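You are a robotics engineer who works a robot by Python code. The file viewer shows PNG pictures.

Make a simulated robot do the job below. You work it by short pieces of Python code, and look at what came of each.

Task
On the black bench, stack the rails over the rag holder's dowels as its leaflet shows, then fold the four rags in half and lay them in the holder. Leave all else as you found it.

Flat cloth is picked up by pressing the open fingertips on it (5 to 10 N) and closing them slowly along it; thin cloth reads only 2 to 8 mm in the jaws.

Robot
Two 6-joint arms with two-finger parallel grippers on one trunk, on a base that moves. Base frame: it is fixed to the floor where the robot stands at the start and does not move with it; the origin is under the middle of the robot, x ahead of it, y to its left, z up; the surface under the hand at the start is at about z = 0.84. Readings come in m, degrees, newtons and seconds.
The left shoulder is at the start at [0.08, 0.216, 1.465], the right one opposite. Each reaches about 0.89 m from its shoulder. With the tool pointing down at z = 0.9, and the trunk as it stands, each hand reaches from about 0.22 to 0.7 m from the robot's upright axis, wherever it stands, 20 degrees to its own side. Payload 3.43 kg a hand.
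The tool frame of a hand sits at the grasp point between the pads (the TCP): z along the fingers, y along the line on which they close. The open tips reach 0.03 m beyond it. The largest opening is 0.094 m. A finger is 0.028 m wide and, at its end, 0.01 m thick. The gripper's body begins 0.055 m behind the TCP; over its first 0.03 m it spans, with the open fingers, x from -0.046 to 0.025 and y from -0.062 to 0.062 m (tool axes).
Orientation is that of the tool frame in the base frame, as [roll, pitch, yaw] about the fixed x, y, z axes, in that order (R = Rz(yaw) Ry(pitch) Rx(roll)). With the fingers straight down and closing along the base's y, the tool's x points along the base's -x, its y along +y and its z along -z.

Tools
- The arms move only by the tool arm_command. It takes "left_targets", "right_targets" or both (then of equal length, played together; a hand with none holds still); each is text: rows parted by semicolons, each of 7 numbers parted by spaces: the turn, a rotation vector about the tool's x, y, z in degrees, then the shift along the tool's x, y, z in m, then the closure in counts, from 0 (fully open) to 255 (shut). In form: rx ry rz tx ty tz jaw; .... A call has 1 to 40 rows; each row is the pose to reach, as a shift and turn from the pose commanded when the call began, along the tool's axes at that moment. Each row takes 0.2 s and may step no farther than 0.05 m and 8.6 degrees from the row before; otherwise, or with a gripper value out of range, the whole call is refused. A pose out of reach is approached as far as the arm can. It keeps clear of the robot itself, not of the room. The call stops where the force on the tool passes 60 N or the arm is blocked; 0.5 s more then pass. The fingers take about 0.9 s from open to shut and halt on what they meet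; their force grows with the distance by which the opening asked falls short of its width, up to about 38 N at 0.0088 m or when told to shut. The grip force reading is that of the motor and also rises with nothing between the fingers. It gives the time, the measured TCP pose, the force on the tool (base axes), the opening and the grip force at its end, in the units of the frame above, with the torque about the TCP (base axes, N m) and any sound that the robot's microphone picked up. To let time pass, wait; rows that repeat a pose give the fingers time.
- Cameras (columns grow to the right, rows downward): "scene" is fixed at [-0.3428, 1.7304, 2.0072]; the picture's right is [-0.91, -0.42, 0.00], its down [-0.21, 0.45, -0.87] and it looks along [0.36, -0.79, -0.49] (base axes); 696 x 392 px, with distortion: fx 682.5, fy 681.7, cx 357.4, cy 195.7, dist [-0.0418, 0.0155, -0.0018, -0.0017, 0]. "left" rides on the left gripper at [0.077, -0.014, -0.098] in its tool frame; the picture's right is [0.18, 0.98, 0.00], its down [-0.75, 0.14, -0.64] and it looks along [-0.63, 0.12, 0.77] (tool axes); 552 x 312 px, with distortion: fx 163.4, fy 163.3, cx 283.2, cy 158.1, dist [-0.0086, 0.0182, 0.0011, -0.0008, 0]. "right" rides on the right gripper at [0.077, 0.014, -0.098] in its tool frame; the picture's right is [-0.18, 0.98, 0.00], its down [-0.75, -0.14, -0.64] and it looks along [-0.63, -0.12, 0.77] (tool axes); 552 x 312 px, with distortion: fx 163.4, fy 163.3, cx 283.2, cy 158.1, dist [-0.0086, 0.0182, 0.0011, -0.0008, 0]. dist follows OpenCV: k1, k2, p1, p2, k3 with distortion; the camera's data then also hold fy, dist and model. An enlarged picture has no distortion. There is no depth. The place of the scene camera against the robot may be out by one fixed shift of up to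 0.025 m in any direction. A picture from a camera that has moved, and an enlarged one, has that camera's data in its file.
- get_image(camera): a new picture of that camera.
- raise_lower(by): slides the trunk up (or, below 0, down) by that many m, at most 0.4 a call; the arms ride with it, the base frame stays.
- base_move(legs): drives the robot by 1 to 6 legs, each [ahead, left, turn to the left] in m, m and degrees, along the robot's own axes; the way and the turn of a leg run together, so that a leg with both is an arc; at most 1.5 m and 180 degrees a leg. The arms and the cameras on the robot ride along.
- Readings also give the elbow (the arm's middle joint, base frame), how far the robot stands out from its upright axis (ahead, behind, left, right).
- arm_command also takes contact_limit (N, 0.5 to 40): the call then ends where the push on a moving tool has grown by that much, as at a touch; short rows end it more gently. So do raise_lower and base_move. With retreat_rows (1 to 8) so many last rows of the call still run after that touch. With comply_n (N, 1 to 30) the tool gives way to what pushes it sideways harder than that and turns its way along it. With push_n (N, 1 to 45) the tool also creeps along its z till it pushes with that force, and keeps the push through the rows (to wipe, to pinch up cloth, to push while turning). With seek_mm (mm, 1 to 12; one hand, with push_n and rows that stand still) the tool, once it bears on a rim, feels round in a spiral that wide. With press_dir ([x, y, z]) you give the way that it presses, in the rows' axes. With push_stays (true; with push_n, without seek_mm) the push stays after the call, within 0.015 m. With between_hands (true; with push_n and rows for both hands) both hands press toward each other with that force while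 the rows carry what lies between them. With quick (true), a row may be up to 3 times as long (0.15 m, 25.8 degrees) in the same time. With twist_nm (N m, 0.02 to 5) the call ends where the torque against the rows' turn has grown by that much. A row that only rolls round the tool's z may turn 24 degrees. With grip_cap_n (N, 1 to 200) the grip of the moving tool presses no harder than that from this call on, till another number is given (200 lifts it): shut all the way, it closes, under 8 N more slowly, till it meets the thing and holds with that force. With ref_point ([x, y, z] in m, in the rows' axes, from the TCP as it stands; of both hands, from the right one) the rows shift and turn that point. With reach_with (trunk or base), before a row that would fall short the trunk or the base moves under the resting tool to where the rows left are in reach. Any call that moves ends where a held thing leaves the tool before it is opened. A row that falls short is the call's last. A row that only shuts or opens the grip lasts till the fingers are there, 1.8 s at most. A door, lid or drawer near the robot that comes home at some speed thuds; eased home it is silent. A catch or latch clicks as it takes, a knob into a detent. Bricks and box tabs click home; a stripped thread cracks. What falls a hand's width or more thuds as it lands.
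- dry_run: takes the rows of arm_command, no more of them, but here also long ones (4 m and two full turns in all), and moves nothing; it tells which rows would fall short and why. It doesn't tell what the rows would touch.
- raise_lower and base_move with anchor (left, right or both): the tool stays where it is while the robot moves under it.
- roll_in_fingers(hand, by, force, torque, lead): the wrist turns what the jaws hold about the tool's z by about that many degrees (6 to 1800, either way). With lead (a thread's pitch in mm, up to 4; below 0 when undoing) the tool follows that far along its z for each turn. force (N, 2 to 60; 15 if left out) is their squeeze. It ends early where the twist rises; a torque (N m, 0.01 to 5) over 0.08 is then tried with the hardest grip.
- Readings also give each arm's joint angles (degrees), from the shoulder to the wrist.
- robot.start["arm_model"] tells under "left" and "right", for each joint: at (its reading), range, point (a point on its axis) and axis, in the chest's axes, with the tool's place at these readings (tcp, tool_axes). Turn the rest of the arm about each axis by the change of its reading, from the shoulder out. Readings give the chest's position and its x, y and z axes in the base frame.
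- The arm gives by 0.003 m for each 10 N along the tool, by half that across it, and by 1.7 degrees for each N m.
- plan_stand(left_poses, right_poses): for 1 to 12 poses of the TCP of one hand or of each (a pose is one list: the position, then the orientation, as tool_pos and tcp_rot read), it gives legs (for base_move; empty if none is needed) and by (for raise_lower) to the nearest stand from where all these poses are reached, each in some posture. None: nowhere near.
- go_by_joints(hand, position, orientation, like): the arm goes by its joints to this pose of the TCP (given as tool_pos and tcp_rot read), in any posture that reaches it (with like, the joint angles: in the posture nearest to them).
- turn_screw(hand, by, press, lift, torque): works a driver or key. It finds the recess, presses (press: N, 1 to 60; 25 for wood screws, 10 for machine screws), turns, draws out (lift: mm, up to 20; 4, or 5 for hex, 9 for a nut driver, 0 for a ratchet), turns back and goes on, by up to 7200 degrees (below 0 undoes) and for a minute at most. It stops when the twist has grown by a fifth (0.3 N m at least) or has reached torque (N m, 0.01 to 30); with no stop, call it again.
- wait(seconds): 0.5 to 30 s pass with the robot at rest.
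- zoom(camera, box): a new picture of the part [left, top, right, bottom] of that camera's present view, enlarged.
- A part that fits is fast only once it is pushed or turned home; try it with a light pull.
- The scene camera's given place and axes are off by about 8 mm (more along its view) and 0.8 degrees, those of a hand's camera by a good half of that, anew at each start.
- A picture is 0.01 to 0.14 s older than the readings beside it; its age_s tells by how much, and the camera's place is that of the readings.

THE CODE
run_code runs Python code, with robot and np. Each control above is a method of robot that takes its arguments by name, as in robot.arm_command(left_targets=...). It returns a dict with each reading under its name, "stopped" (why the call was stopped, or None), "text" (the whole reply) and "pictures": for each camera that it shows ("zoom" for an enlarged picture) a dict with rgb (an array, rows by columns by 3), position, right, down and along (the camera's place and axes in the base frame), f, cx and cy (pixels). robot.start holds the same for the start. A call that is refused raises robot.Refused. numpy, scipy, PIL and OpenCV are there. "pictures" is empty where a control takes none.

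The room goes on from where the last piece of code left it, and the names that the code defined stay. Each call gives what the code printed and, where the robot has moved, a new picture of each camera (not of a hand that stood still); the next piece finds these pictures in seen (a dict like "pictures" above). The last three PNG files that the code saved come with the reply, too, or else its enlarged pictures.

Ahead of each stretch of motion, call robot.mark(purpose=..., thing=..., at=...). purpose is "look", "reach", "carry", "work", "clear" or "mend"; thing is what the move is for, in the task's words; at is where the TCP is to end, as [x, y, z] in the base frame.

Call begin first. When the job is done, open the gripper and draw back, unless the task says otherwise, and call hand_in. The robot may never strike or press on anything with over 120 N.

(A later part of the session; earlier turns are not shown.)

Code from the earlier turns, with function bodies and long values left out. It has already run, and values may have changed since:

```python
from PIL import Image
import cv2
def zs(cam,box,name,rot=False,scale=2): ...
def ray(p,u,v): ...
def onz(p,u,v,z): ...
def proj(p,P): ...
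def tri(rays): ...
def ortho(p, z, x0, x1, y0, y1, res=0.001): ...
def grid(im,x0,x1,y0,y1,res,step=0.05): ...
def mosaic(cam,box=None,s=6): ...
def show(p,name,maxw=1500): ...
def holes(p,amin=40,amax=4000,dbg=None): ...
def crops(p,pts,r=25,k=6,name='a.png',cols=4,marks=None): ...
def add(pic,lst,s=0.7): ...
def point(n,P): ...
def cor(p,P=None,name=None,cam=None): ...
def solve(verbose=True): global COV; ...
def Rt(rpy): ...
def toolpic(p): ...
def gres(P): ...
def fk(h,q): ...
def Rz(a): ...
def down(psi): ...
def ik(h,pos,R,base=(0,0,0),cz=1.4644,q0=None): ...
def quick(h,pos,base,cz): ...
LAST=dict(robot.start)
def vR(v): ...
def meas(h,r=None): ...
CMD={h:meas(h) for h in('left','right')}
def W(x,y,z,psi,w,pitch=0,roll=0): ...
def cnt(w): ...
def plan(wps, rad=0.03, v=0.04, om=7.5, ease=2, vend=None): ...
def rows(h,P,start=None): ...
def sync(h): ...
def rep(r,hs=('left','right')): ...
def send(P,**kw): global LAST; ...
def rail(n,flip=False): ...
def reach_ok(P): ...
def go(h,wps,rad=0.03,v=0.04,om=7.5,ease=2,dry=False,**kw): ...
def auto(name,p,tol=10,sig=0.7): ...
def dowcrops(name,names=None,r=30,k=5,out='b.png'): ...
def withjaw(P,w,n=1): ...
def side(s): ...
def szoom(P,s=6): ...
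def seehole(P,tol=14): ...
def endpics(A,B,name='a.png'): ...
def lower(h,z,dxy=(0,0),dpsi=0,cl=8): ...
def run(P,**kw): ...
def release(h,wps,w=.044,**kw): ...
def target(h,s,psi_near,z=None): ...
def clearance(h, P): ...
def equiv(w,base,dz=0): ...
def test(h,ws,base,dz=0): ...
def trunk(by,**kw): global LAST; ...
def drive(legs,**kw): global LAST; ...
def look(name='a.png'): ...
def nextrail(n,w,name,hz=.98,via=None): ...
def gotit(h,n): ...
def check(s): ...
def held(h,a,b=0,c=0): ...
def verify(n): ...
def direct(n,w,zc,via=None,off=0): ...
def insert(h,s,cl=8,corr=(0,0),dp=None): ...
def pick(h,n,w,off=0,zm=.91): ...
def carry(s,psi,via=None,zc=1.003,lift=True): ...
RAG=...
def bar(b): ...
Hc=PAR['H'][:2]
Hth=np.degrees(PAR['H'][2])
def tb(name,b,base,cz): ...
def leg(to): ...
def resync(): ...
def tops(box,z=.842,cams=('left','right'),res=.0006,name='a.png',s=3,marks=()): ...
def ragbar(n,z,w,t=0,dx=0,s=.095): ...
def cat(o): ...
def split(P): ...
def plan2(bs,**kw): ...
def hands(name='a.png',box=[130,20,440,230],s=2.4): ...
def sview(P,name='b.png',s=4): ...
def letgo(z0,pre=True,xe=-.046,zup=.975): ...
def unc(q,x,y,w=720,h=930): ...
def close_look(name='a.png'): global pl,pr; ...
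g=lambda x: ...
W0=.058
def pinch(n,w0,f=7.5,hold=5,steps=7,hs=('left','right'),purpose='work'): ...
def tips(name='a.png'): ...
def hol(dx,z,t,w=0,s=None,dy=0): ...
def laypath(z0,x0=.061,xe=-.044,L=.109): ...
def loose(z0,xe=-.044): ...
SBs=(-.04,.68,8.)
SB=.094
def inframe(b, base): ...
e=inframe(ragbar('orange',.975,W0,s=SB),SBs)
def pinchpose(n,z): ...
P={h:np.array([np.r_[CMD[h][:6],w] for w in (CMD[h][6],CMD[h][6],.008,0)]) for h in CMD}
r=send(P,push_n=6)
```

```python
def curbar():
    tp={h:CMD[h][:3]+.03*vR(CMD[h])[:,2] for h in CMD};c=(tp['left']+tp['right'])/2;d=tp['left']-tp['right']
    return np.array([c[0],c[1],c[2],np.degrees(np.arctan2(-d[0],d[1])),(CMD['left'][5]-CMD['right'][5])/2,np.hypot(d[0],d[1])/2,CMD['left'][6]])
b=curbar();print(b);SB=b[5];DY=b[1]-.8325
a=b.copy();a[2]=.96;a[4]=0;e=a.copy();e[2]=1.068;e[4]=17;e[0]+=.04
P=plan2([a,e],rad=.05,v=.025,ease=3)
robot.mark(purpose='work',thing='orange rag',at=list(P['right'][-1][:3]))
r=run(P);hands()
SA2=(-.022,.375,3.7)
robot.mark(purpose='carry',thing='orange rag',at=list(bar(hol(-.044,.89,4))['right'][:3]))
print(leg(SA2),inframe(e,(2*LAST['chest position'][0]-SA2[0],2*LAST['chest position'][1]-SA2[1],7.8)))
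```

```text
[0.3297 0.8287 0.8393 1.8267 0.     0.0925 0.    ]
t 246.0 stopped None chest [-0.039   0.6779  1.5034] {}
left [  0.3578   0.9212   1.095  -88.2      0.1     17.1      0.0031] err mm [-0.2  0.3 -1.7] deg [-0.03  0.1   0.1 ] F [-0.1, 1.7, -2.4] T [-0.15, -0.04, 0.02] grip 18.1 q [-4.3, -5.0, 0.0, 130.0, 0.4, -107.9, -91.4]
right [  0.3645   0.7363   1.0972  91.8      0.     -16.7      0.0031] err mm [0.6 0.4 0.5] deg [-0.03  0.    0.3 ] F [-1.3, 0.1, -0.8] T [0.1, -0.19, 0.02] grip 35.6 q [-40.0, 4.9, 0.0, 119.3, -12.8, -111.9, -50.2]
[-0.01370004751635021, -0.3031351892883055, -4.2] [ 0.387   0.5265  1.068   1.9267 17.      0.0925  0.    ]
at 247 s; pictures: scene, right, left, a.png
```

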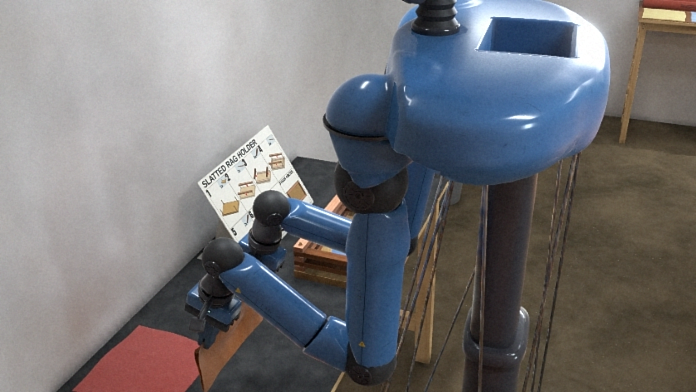

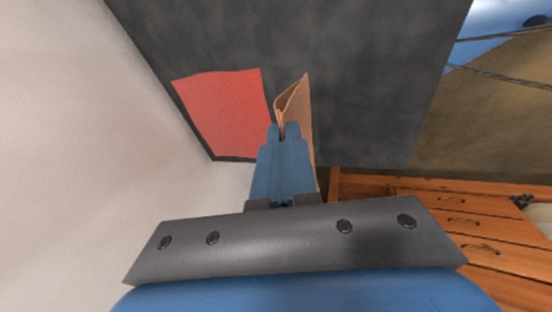

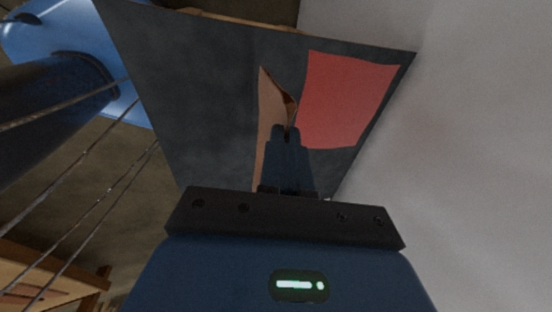

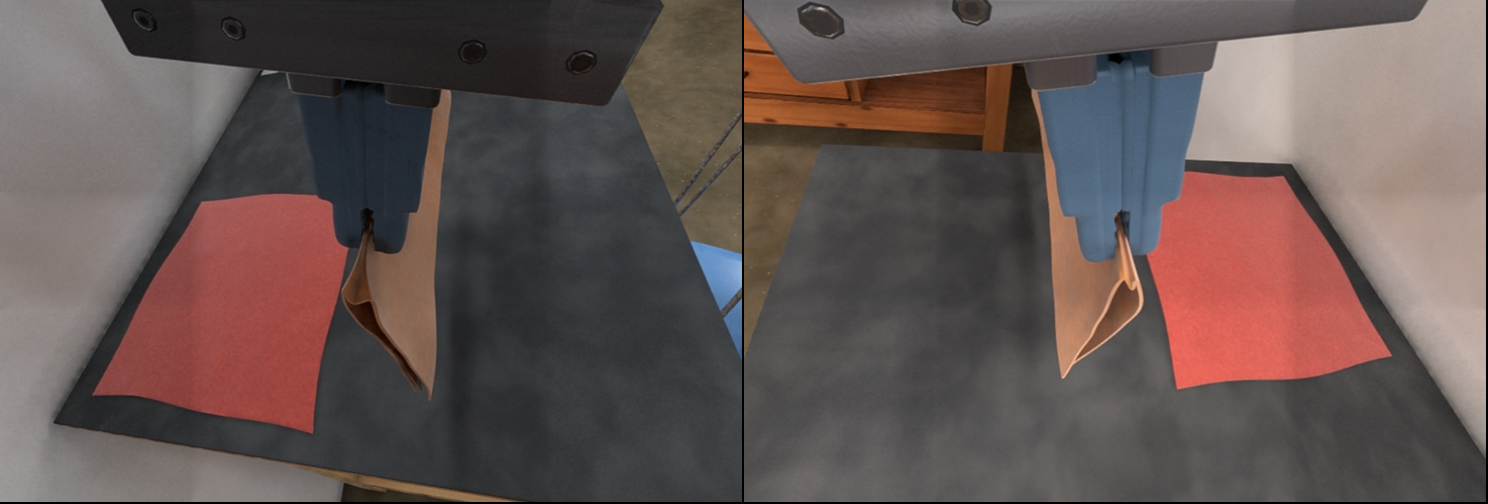

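```python
def resync2():
    # shift both commanded poses by the mean error, keeping their spacing
    e=np.mean([meas(h)[:3]-CMD[h][:3] for h in CMD],0)
    for h in CMD: CMD[h][:3]+=e
def drive2(to):
    global LAST
    c0=np.array(LAST['chest position']);ax=np.array(LAST['chest axes']);t0=np.degrees(np.arctan2(ax[0][1],ax[0][0]))
    r=robot.base_move(legs=[leg(to)]);LAST=r
    c1=np.array(r['chest position']);ax=np.array(r['chest axes']);t1=np.degrees(np.arctan2(ax[0][1],ax[0][0]))
    for h in CMD: CMD[h][:3]=Rz(t1-t0)@(CMD[h][:3]-c0)+c1;CMD[h][3]+=t1-t0
    rep(r);assert not r['stopped'];resync2()
drive2(SA2)
P=plan2([hol(.03,1.07,17,dy=DY),hol(.06,1.01,16,dy=DY)],rad=.035,v=.032,ease=3)
r=run(P);resync2();hands()
```

```text
t 249.5 stopped None chest [-0.0218  0.3686  1.5034] {}
left [  0.3909   0.5848   1.0955 -92.2      0.1     17.1      0.0031] err mm [-0.2  1.3 -1.2] deg [-0.05  0.1   0.1 ] F [-2.4, 0.1, -2.0] T [-0.06, -0.31, 0.08] grip 18.0 q [-4.2, -5.0, 0.0, 130.1, 0.4, -107.9, -91.5]
right [  0.3848   0.3994   1.0972  87.8     -0.1    -16.7      0.0031] err mm [0.6 0.9 0.5] deg [-0.05 -0.1   0.3 ] F [0.2, 1.5, -0.7] T [-0.24, -0.04, 0.08] grip 35.8 q [-40.0, 4.9, 0.0, 119.3, -12.8, -111.9, -50.3]
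t 253.0 stopped None chest [-0.0215  0.37    1.5034] {}
left [  0.4152   0.2958   1.037  -86.6      0.      16.3      0.0031] err mm [-0.4  1.1 -1.8] deg [-0.29  0.    0.3 ] F [-0.6, 0.8, -0.8] T [-0.11, -0.12, 0.23] grip 18.4 q [-47.3, 13.6, 0.0, 96.4, -12.0, -98.5, -46.0]
right [  0.4281   0.1114   1.0387  93.7      0.1    -16.       0.0031] err mm [ 0.5  1.4 -0.1] deg [ 0.01  0.1  -0.  ] F [-1.3, 0.2, 2.5] T [-0.03, -0.01, -0.06] grip 35.6 q [13.5, -5.9, 0.0, 120.2, 3.6, -98.7, -102.5]
at 254 s; pictures: scene, right, left, a.png
```

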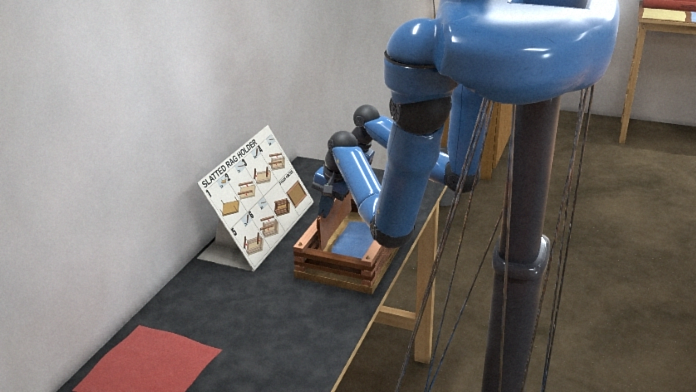

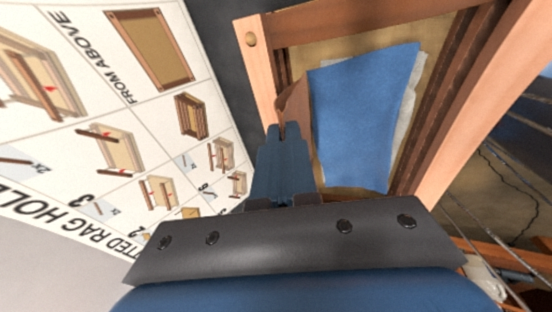

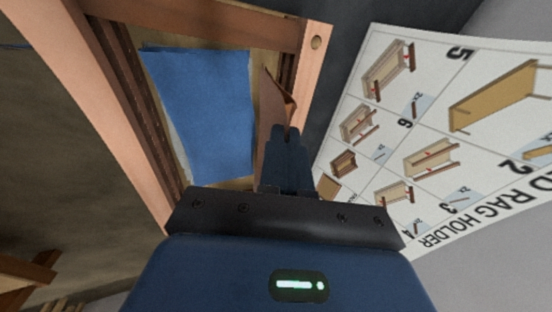

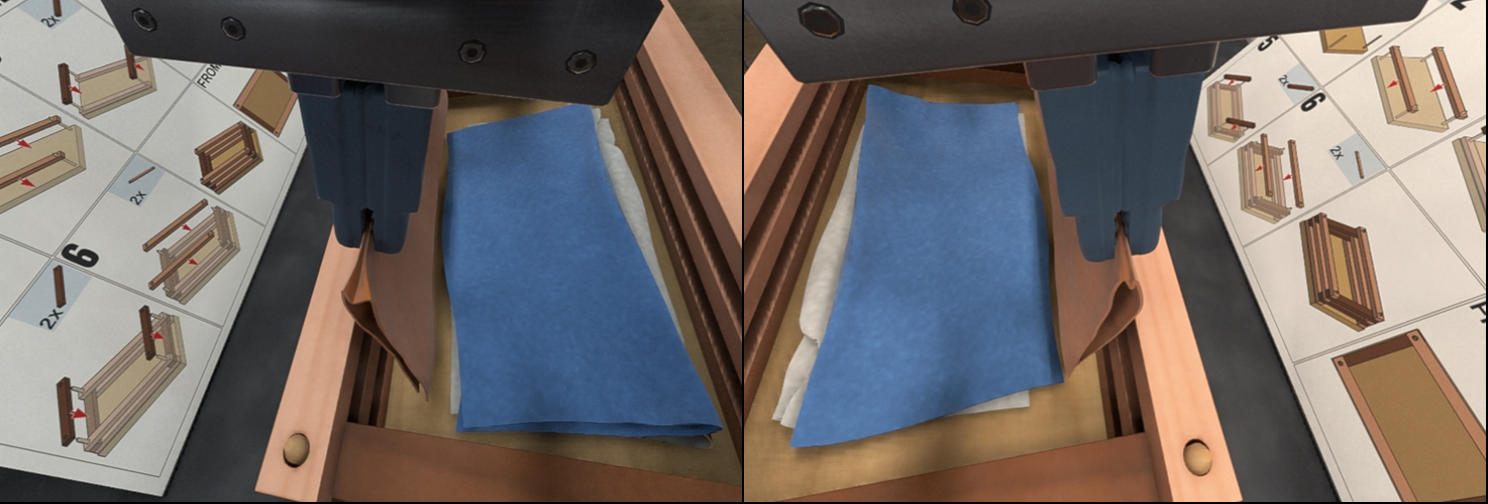

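```python
_hol=hol
def hol(dx,z,t,w=0,s=None,dy=None):
    p=Hc+(Rz(Hth)@[dx,DY if dy is None else dy,0])[:2];return np.array([p[0],p[1],z,Hth,t,s or SB,w])
P=plan2(laypath(.875,x0=.060,xe=-.043,L=.104),rad=.012,v=.016,ease=2)
r=run(P);hands('b.png',box=[60,0,500,230],s=1.8)
P=loose(.875,-.043);robot.mark(purpose='clear',thing='orange rag',at=list(P['right'][-1][:3]))
r=run(P);hands('a.png',box=[130,20,440,230],s=2.4)
```

```text
t 256.8 stopped None chest [-0.0218  0.3705  1.5034] {}
left [  0.3193   0.2891   0.9202 -86.2      0.1      3.1      0.0031] err mm [-0.2  0.6 -0.8] deg [0.11 0.1  0.1 ] F [0.5, 1.6, 1.6] T [-0.09, 0.02, 0.12] grip 18.2 q [-52.6, 7.4, 0.0, 85.0, -2.5, -90.6, -37.4]
right [ 0.331   0.1039  0.9227 93.5    -0.2    -2.7     0.0031] err mm [-0.5  0.1  1.7] deg [-0.19 -0.2   0.3 ] F [0.8, 0.3, 1.9] T [0.03, 0.02, 0.09] grip 35.9 q [16.8, -15.8, 0.0, 109.4, 1.0, -91.0, -106.5]
t 258.8 stopped None chest [-0.0218  0.3706  1.5034] {}
left [  0.3285   0.2903   0.9596 -86.3      0.2      0.3      0.0179] err mm [-0.6  1.2 -0.4] deg [0.01 0.2  0.3 ] F [-1.0, -0.8, -1.0] T [0.07, -0.12, -0.08] grip 0.1 q [-50.5, 9.2, 0.0, 89.8, -0.4, -99.0, -39.5]
right [ 0.3411  0.1037  0.9623 93.6     0.1     0.3     0.0179] err mm [ 0.1 -0.7  2.3] deg [-0.09  0.1   0.3 ] F [1.1, -0.2, 0.0] T [0.01, 0.15, 0.19] grip 0.0 q [15.5, -12.5, 0.0, 113.8, -0.2, -101.6, -105.5]
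at 259 s; pictures: scene, right, left, b.png, a.png
```

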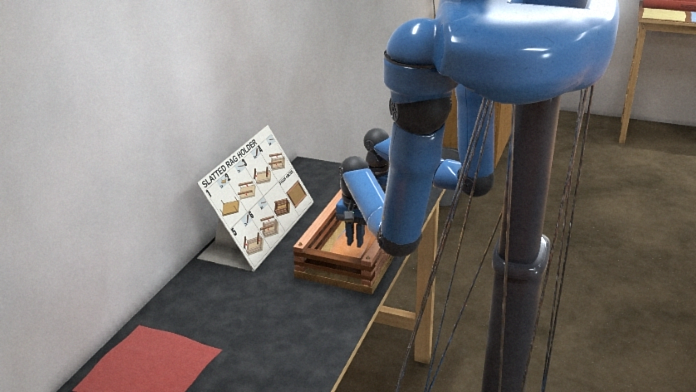

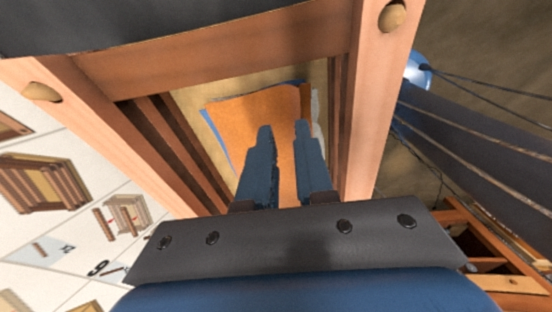

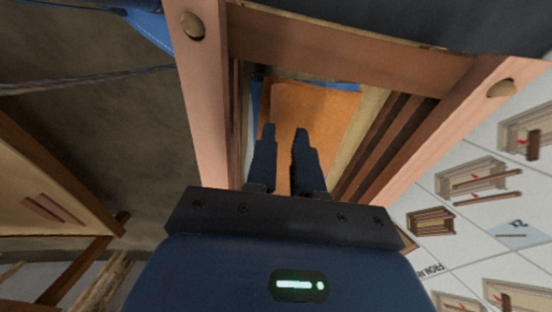

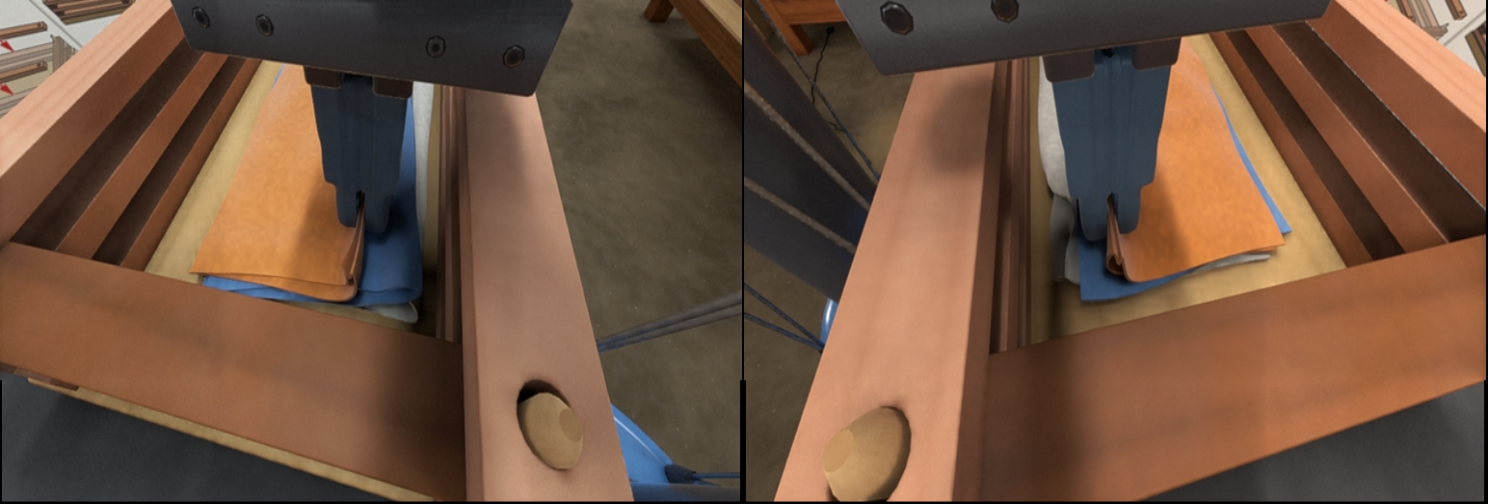

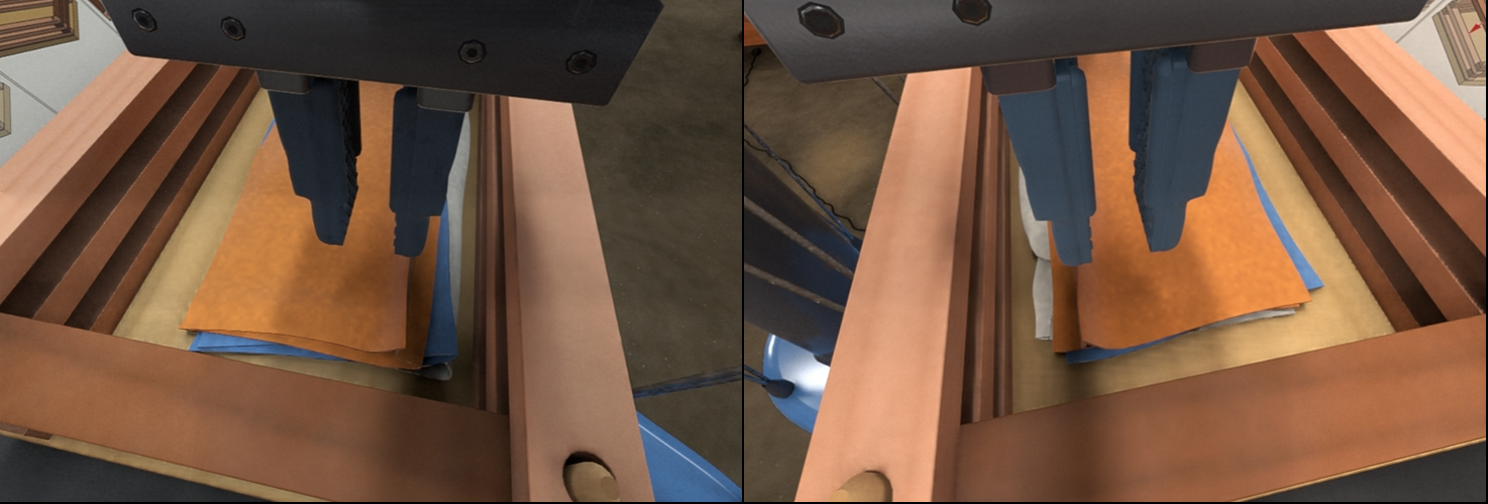

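```python
tips('a.png');p=sview([.35,.2,.89],s=6)
```

```text
at 259 s; pictures: a.png, b.png
```

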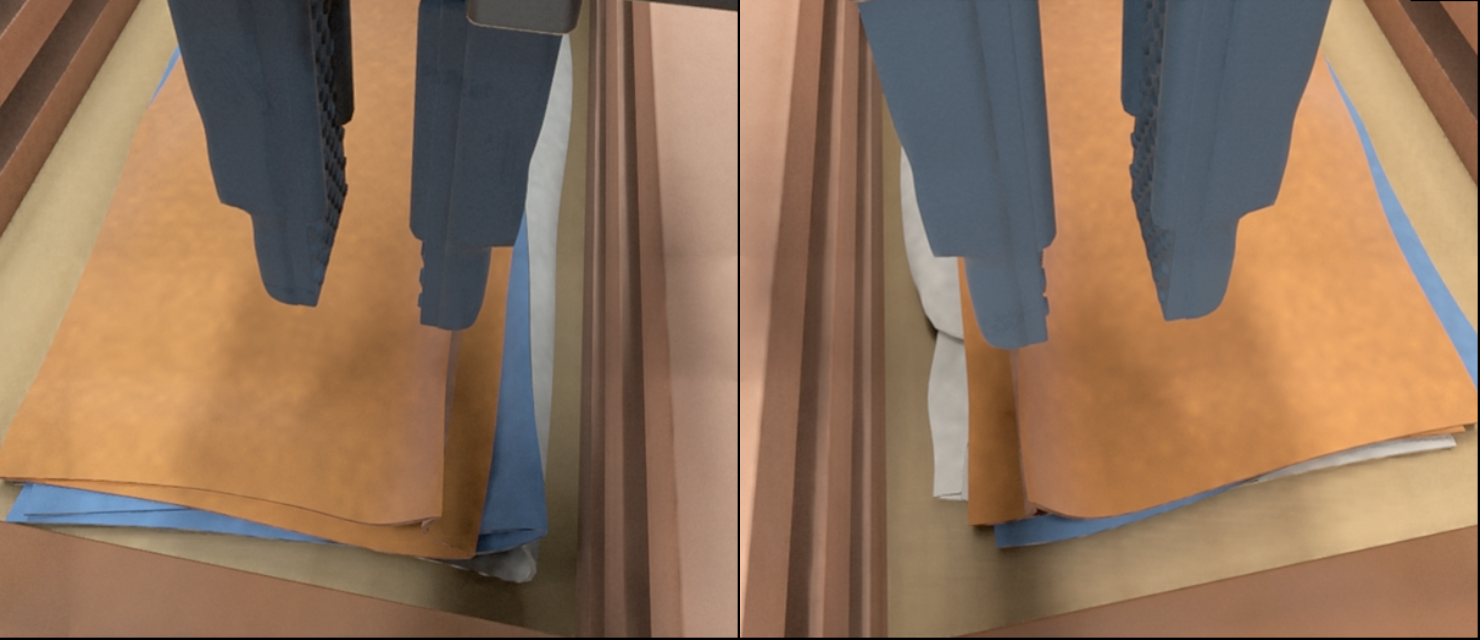

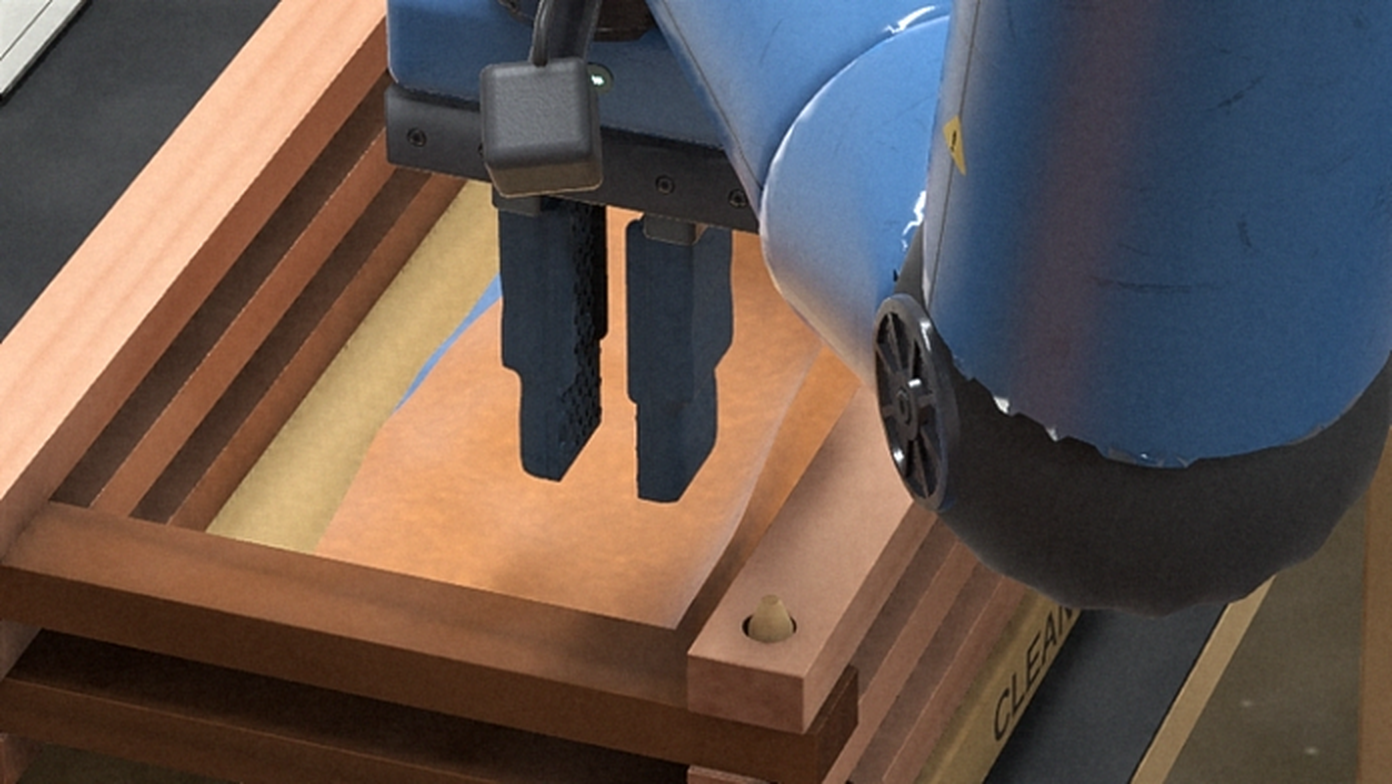

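```python
def htops(z,name='c.png',res=.0004,s=4,cams=('left','right')):
    ims=[]
    for cam in cams:
        p=cor(mosaic(cam,[120,0,450,215],s)) if cam!='scene' else cor(mosaic('scene',[290,180,420,295],6))
        # into the holder's frame
        R=Rz(-Hth);q=dict(p);q['position']=R@(p['position']-[Hc[0],Hc[1],0])
        for k in('right','down','along'): q[k]=R@p[k]
        box=(-.1,.1,-.16,.16);ims.append(grid(ortho(q,z,*box,res),*box,res,.02))
    Image.fromarray(np.hstack(ims)).save(name)
htops(.878,res=.00042)
a=mosaic('left',[236,55,328,107],6);b=mosaic('right',[260,60,352,112],6)
g=lambda x:(255*(cv2.resize(x[::-1,::-1],(1380,780),interpolation=cv2.INTER_CUBIC)/255.)**.7).astype('u1')
Image.fromarray(g(a['rgb'])).save('a.png');Image.fromarray(g(b['rgb'])).save('b.png')
```

```text
at 259 s; pictures: c.png, a.png, b.png
```

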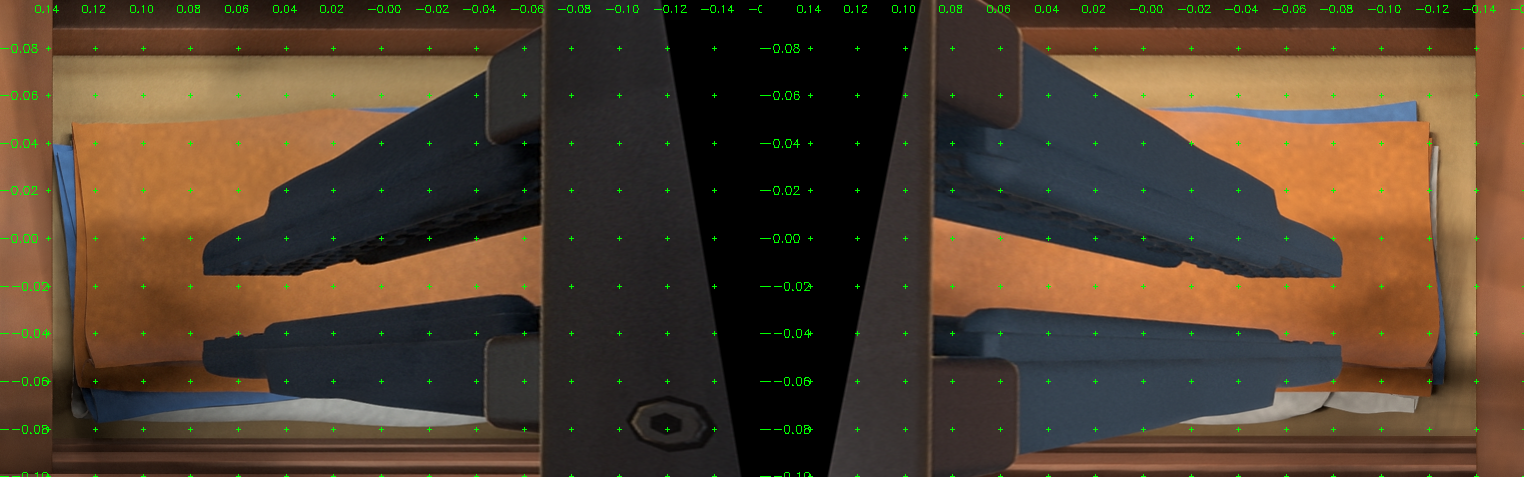

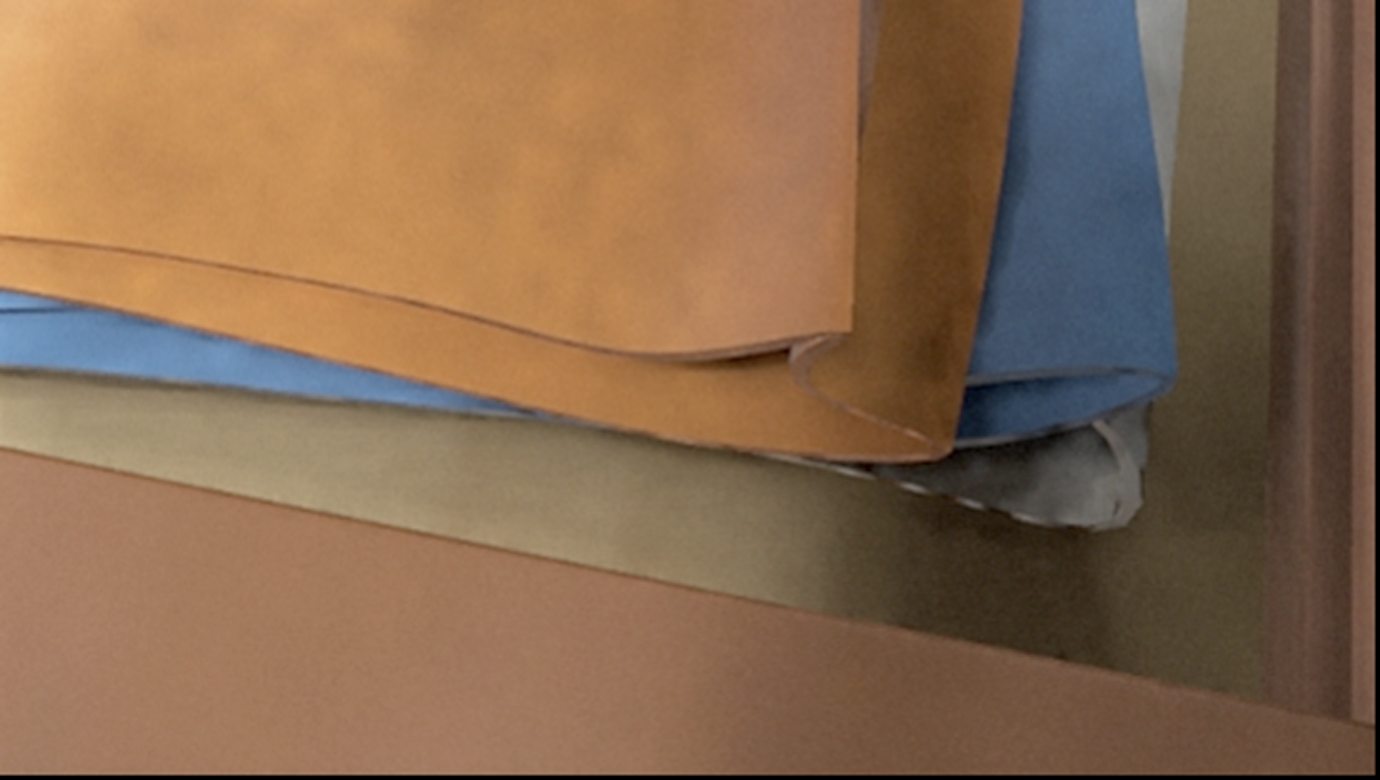

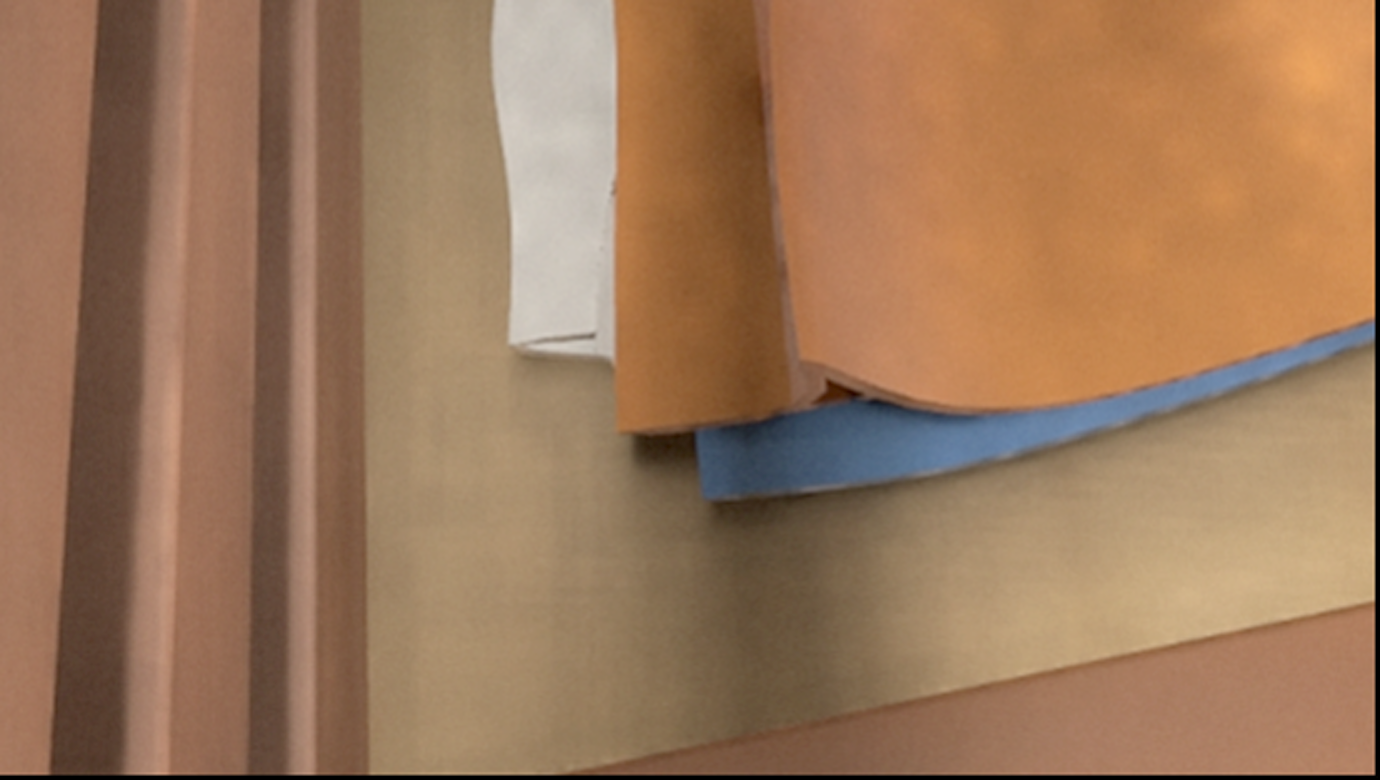

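```python
P=plan2([hol(-.031,.912,0,0),hol(-.040,.897,0,0),hol(-.056,.880,0,0)],rad=.008,v=.016,ease=1)
robot.mark(purpose='work',thing='orange rag',at=list(P['right'][-1][:3]))
r=run(P)
P=plan2([hol(-.05,.93,0,0),hol(-.02,.985,0,.03)],rad=.02,v=.03,ease=2)
robot.mark(purpose='clear',thing='orange rag',at=list(P['right'][-1][:3]))
r=run(P);close_look();htops(.878,res=.00042)
```

```text
t 260.2 stopped None chest [-0.0217  0.3705  1.5034] {}
left [  0.3075   0.2887   0.9089 -86.3      0.3      0.3      0.    ] err mm [-0.6  0.9 -1.1] deg [0.01 0.3  0.3 ] F [-0.7, -0.6, -1.1] T [0.31, -0.04, 0.12] grip 29.7 q [-52.8, 7.3, 0.0, 83.1, -0.4, -90.4, -37.1]
right [ 0.3193  0.103   0.9118 93.6     0.1     0.3     0.    ] err mm [-0.8 -0.1  1.8] deg [-0.09  0.1   0.3 ] F [2.1, 1.3, 0.6] T [-0.04, 0.32, 0.24] grip 29.4 q [16.6, -15.9, 0.0, 107.5, -0.2, -91.9, -106.6]
t 261.9 stopped None chest [-0.0219  0.3706  1.5034] {}
left [  0.3435   0.2911   1.0148 -86.3     -0.2      0.1      0.0302] err mm [-0.6  1.  -0.2] deg [ 0.01 -0.2   0.1 ] F [-1.4, 0.1, -3.4] T [-0.01, -0.15, -0.18] grip 0.0 q [-48.7, 11.7, 0.0, 96.5, 0.1, -107.9, -41.3]
right [ 0.3556  0.1045  1.0167 93.6    -0.1     0.1     0.0302] err mm [-0.4 -0.9  1.7] deg [-0.09 -0.1   0.1 ] F [-0.4, 0.3, 1.5] T [0.09, 0.04, 0.11] grip 0.2 q [14.9, -8.9, 0.0, 120.4, 0.0, -111.6, -104.8]
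at 262 s; pictures: scene, right, left, a.png, c.png
```

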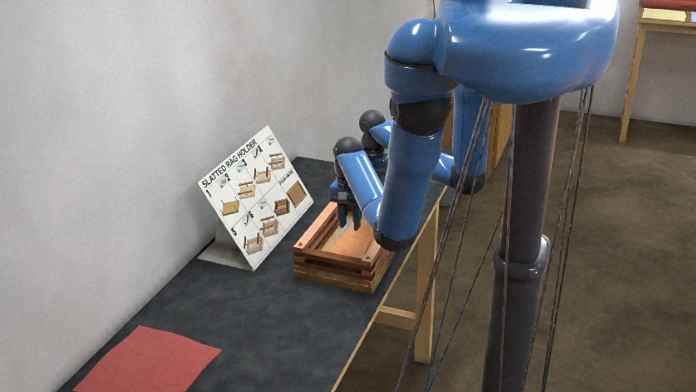

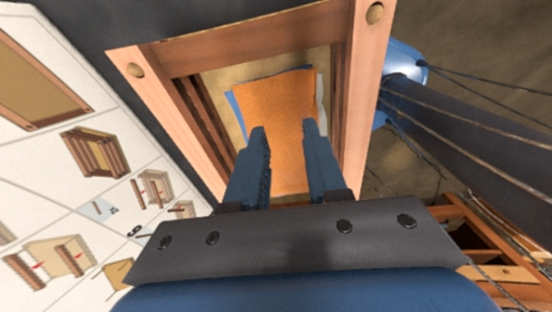

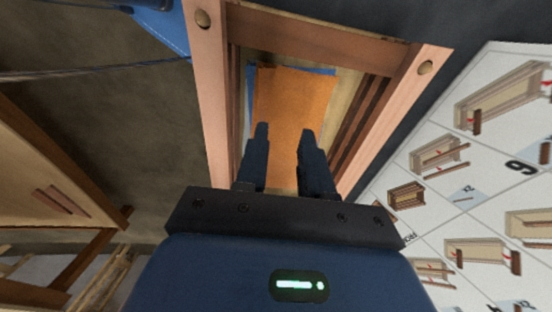

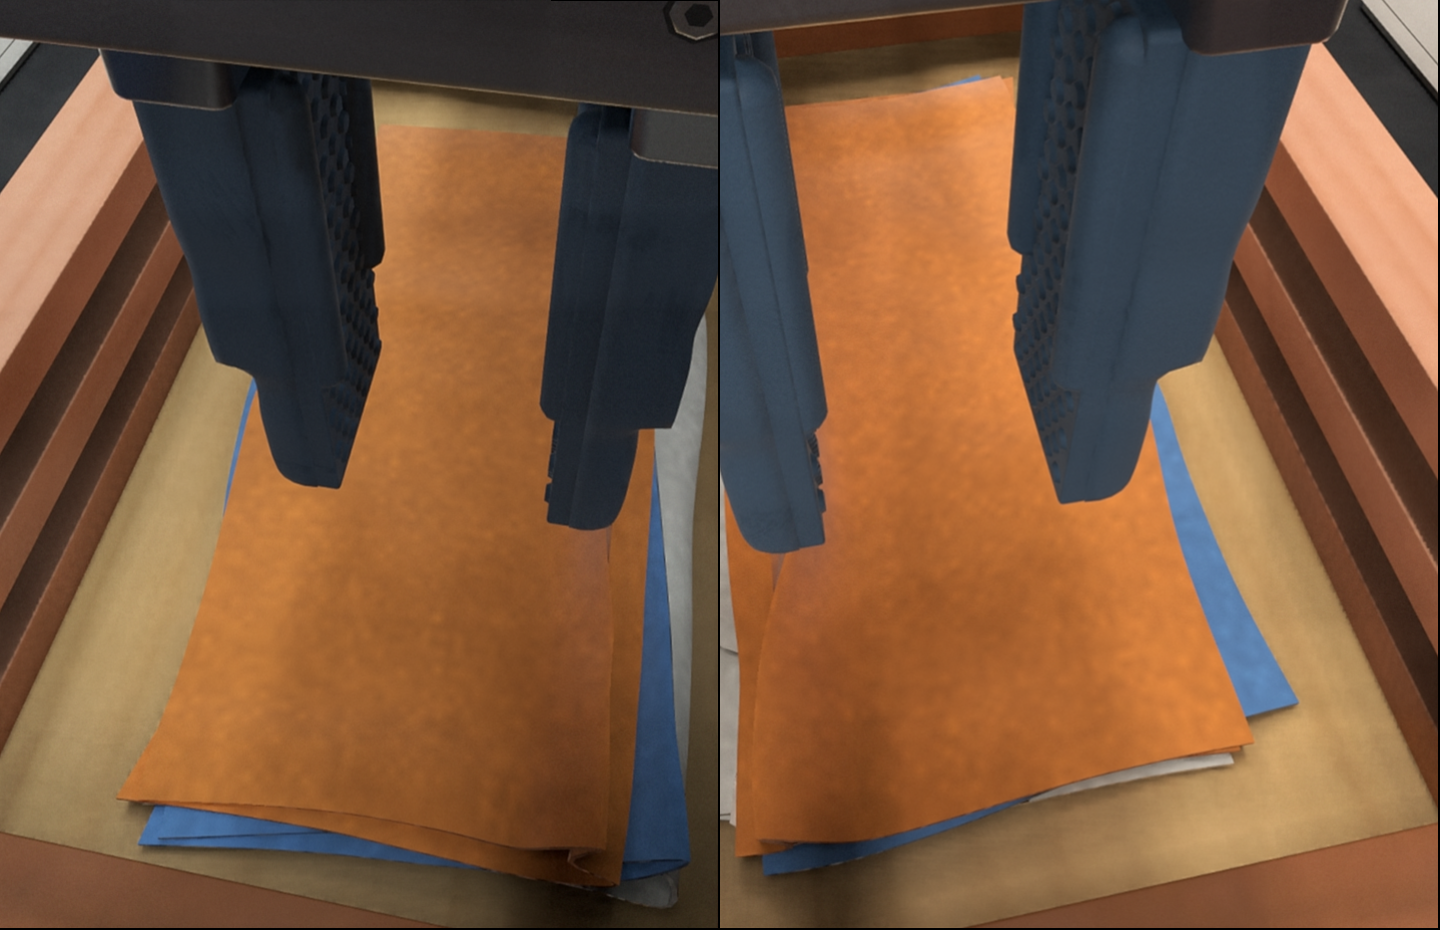

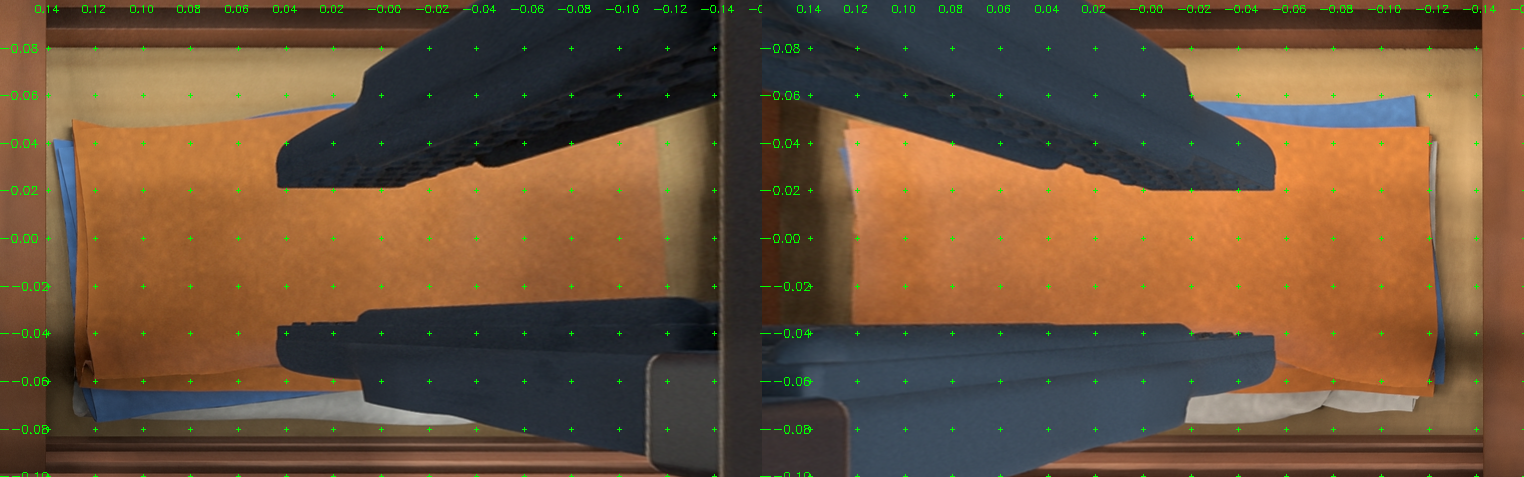

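```python
W0=.056;SB=.094;DY=0
robot.mark(purpose='reach',thing='red rag',at=list(bar(ragbar('red',.842,W0,s=SB))['right'][:3]))
drive2(SBs)
P=split(plan([cat(CMD),pinchpose('red',1.03)],v=.04,ease=3));r=run(P);resync2()
print(np.round((pinchpose('red',1.03)-cat(CMD))*1000,1))
r=trunk(-.168)
tops((.46,.78,.68,1.02),res=.0005,marks=RAG['red'])
```

```text
t 264.3 stopped None chest [-0.0398  0.6763  1.5034] {}
left [  0.3304   0.6273   1.014  -81.6      0.2      0.1      0.0302] err mm [-1.1  1.5 -1. ] deg [0.05 0.2  0.1 ] F [-0.9, 0.2, -0.3] T [-0.04, -0.07, 0.05] grip 0.0 q [-48.9, 11.8, 0.0, 96.2, -0.2, -108.0, -41.1]
right [ 0.3583  0.4433  1.0161 98.3    -0.2     0.1     0.0302] err mm [-0.1  0.6  1.1] deg [-0.05 -0.2   0.1 ] F [-0.1, 0.8, 0.9] T [-0.02, 0.24, 0.18] grip 0.0 q [14.8, -8.8, 0.0, 120.3, 0.0, -111.7, -104.7]
t 267.6 stopped None chest [-0.0401  0.6799  1.5034] {}
left [  0.6083   0.9469   1.0602 -87.4      0.3     -0.2      0.0543] err mm [-0.7  3.   0.2] deg [0.3 0.3 0.1] F [0.7, 0.4, -1.0] T [-0.11, 0.02, -0.07] grip 0.0 q [-4.5, 45.2, 0.0, 49.8, -0.3, -95.3, -91.3]
right [ 0.6174  0.7574  1.0615 92.4    -0.2     0.2     0.0543] err mm [0.9 1.3 1.5] deg [ 0.1 -0.2  0.2] F [-0.3, 0.7, 0.0] T [0.0, -0.04, 0.13] grip 0.0 q [-18.6, 48.5, 0.0, 43.9, 0.3, -92.4, -65.4]
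[-0.1 -2.1 -0.9  0.   0.   0.   0.  -0.1 -2.1 -0.9  0.   0.   0.   0. ]
t 270.2 stopped None chest [-0.0406  0.6797  1.3356] {}
left [  0.6074   0.9462   0.8932 -87.4      0.3     -0.2      0.0543] err mm [-1.7  0.1  0.3] deg [0.3 0.3 0.1] F [-0.1, 0.5, 0.5] T [-0.08, 0.04, 0.03] grip 0.0 q [-4.5, 45.0, 0.0, 50.3, -0.3, -95.5, -91.3]
right [ 0.6175  0.757   0.8944 92.3    -0.2     0.2     0.0543] err mm [ 0.9 -1.2  1.5] deg [ 0.  -0.2  0.2] F [0.3, 1.4, 0.4] T [-0.13, 0.23, 0.13] grip 0.1 q [-18.5, 48.5, 0.0, 43.8, 0.3, -92.4, -65.4]
at 270 s; pictures: scene, right, left, a.png
```

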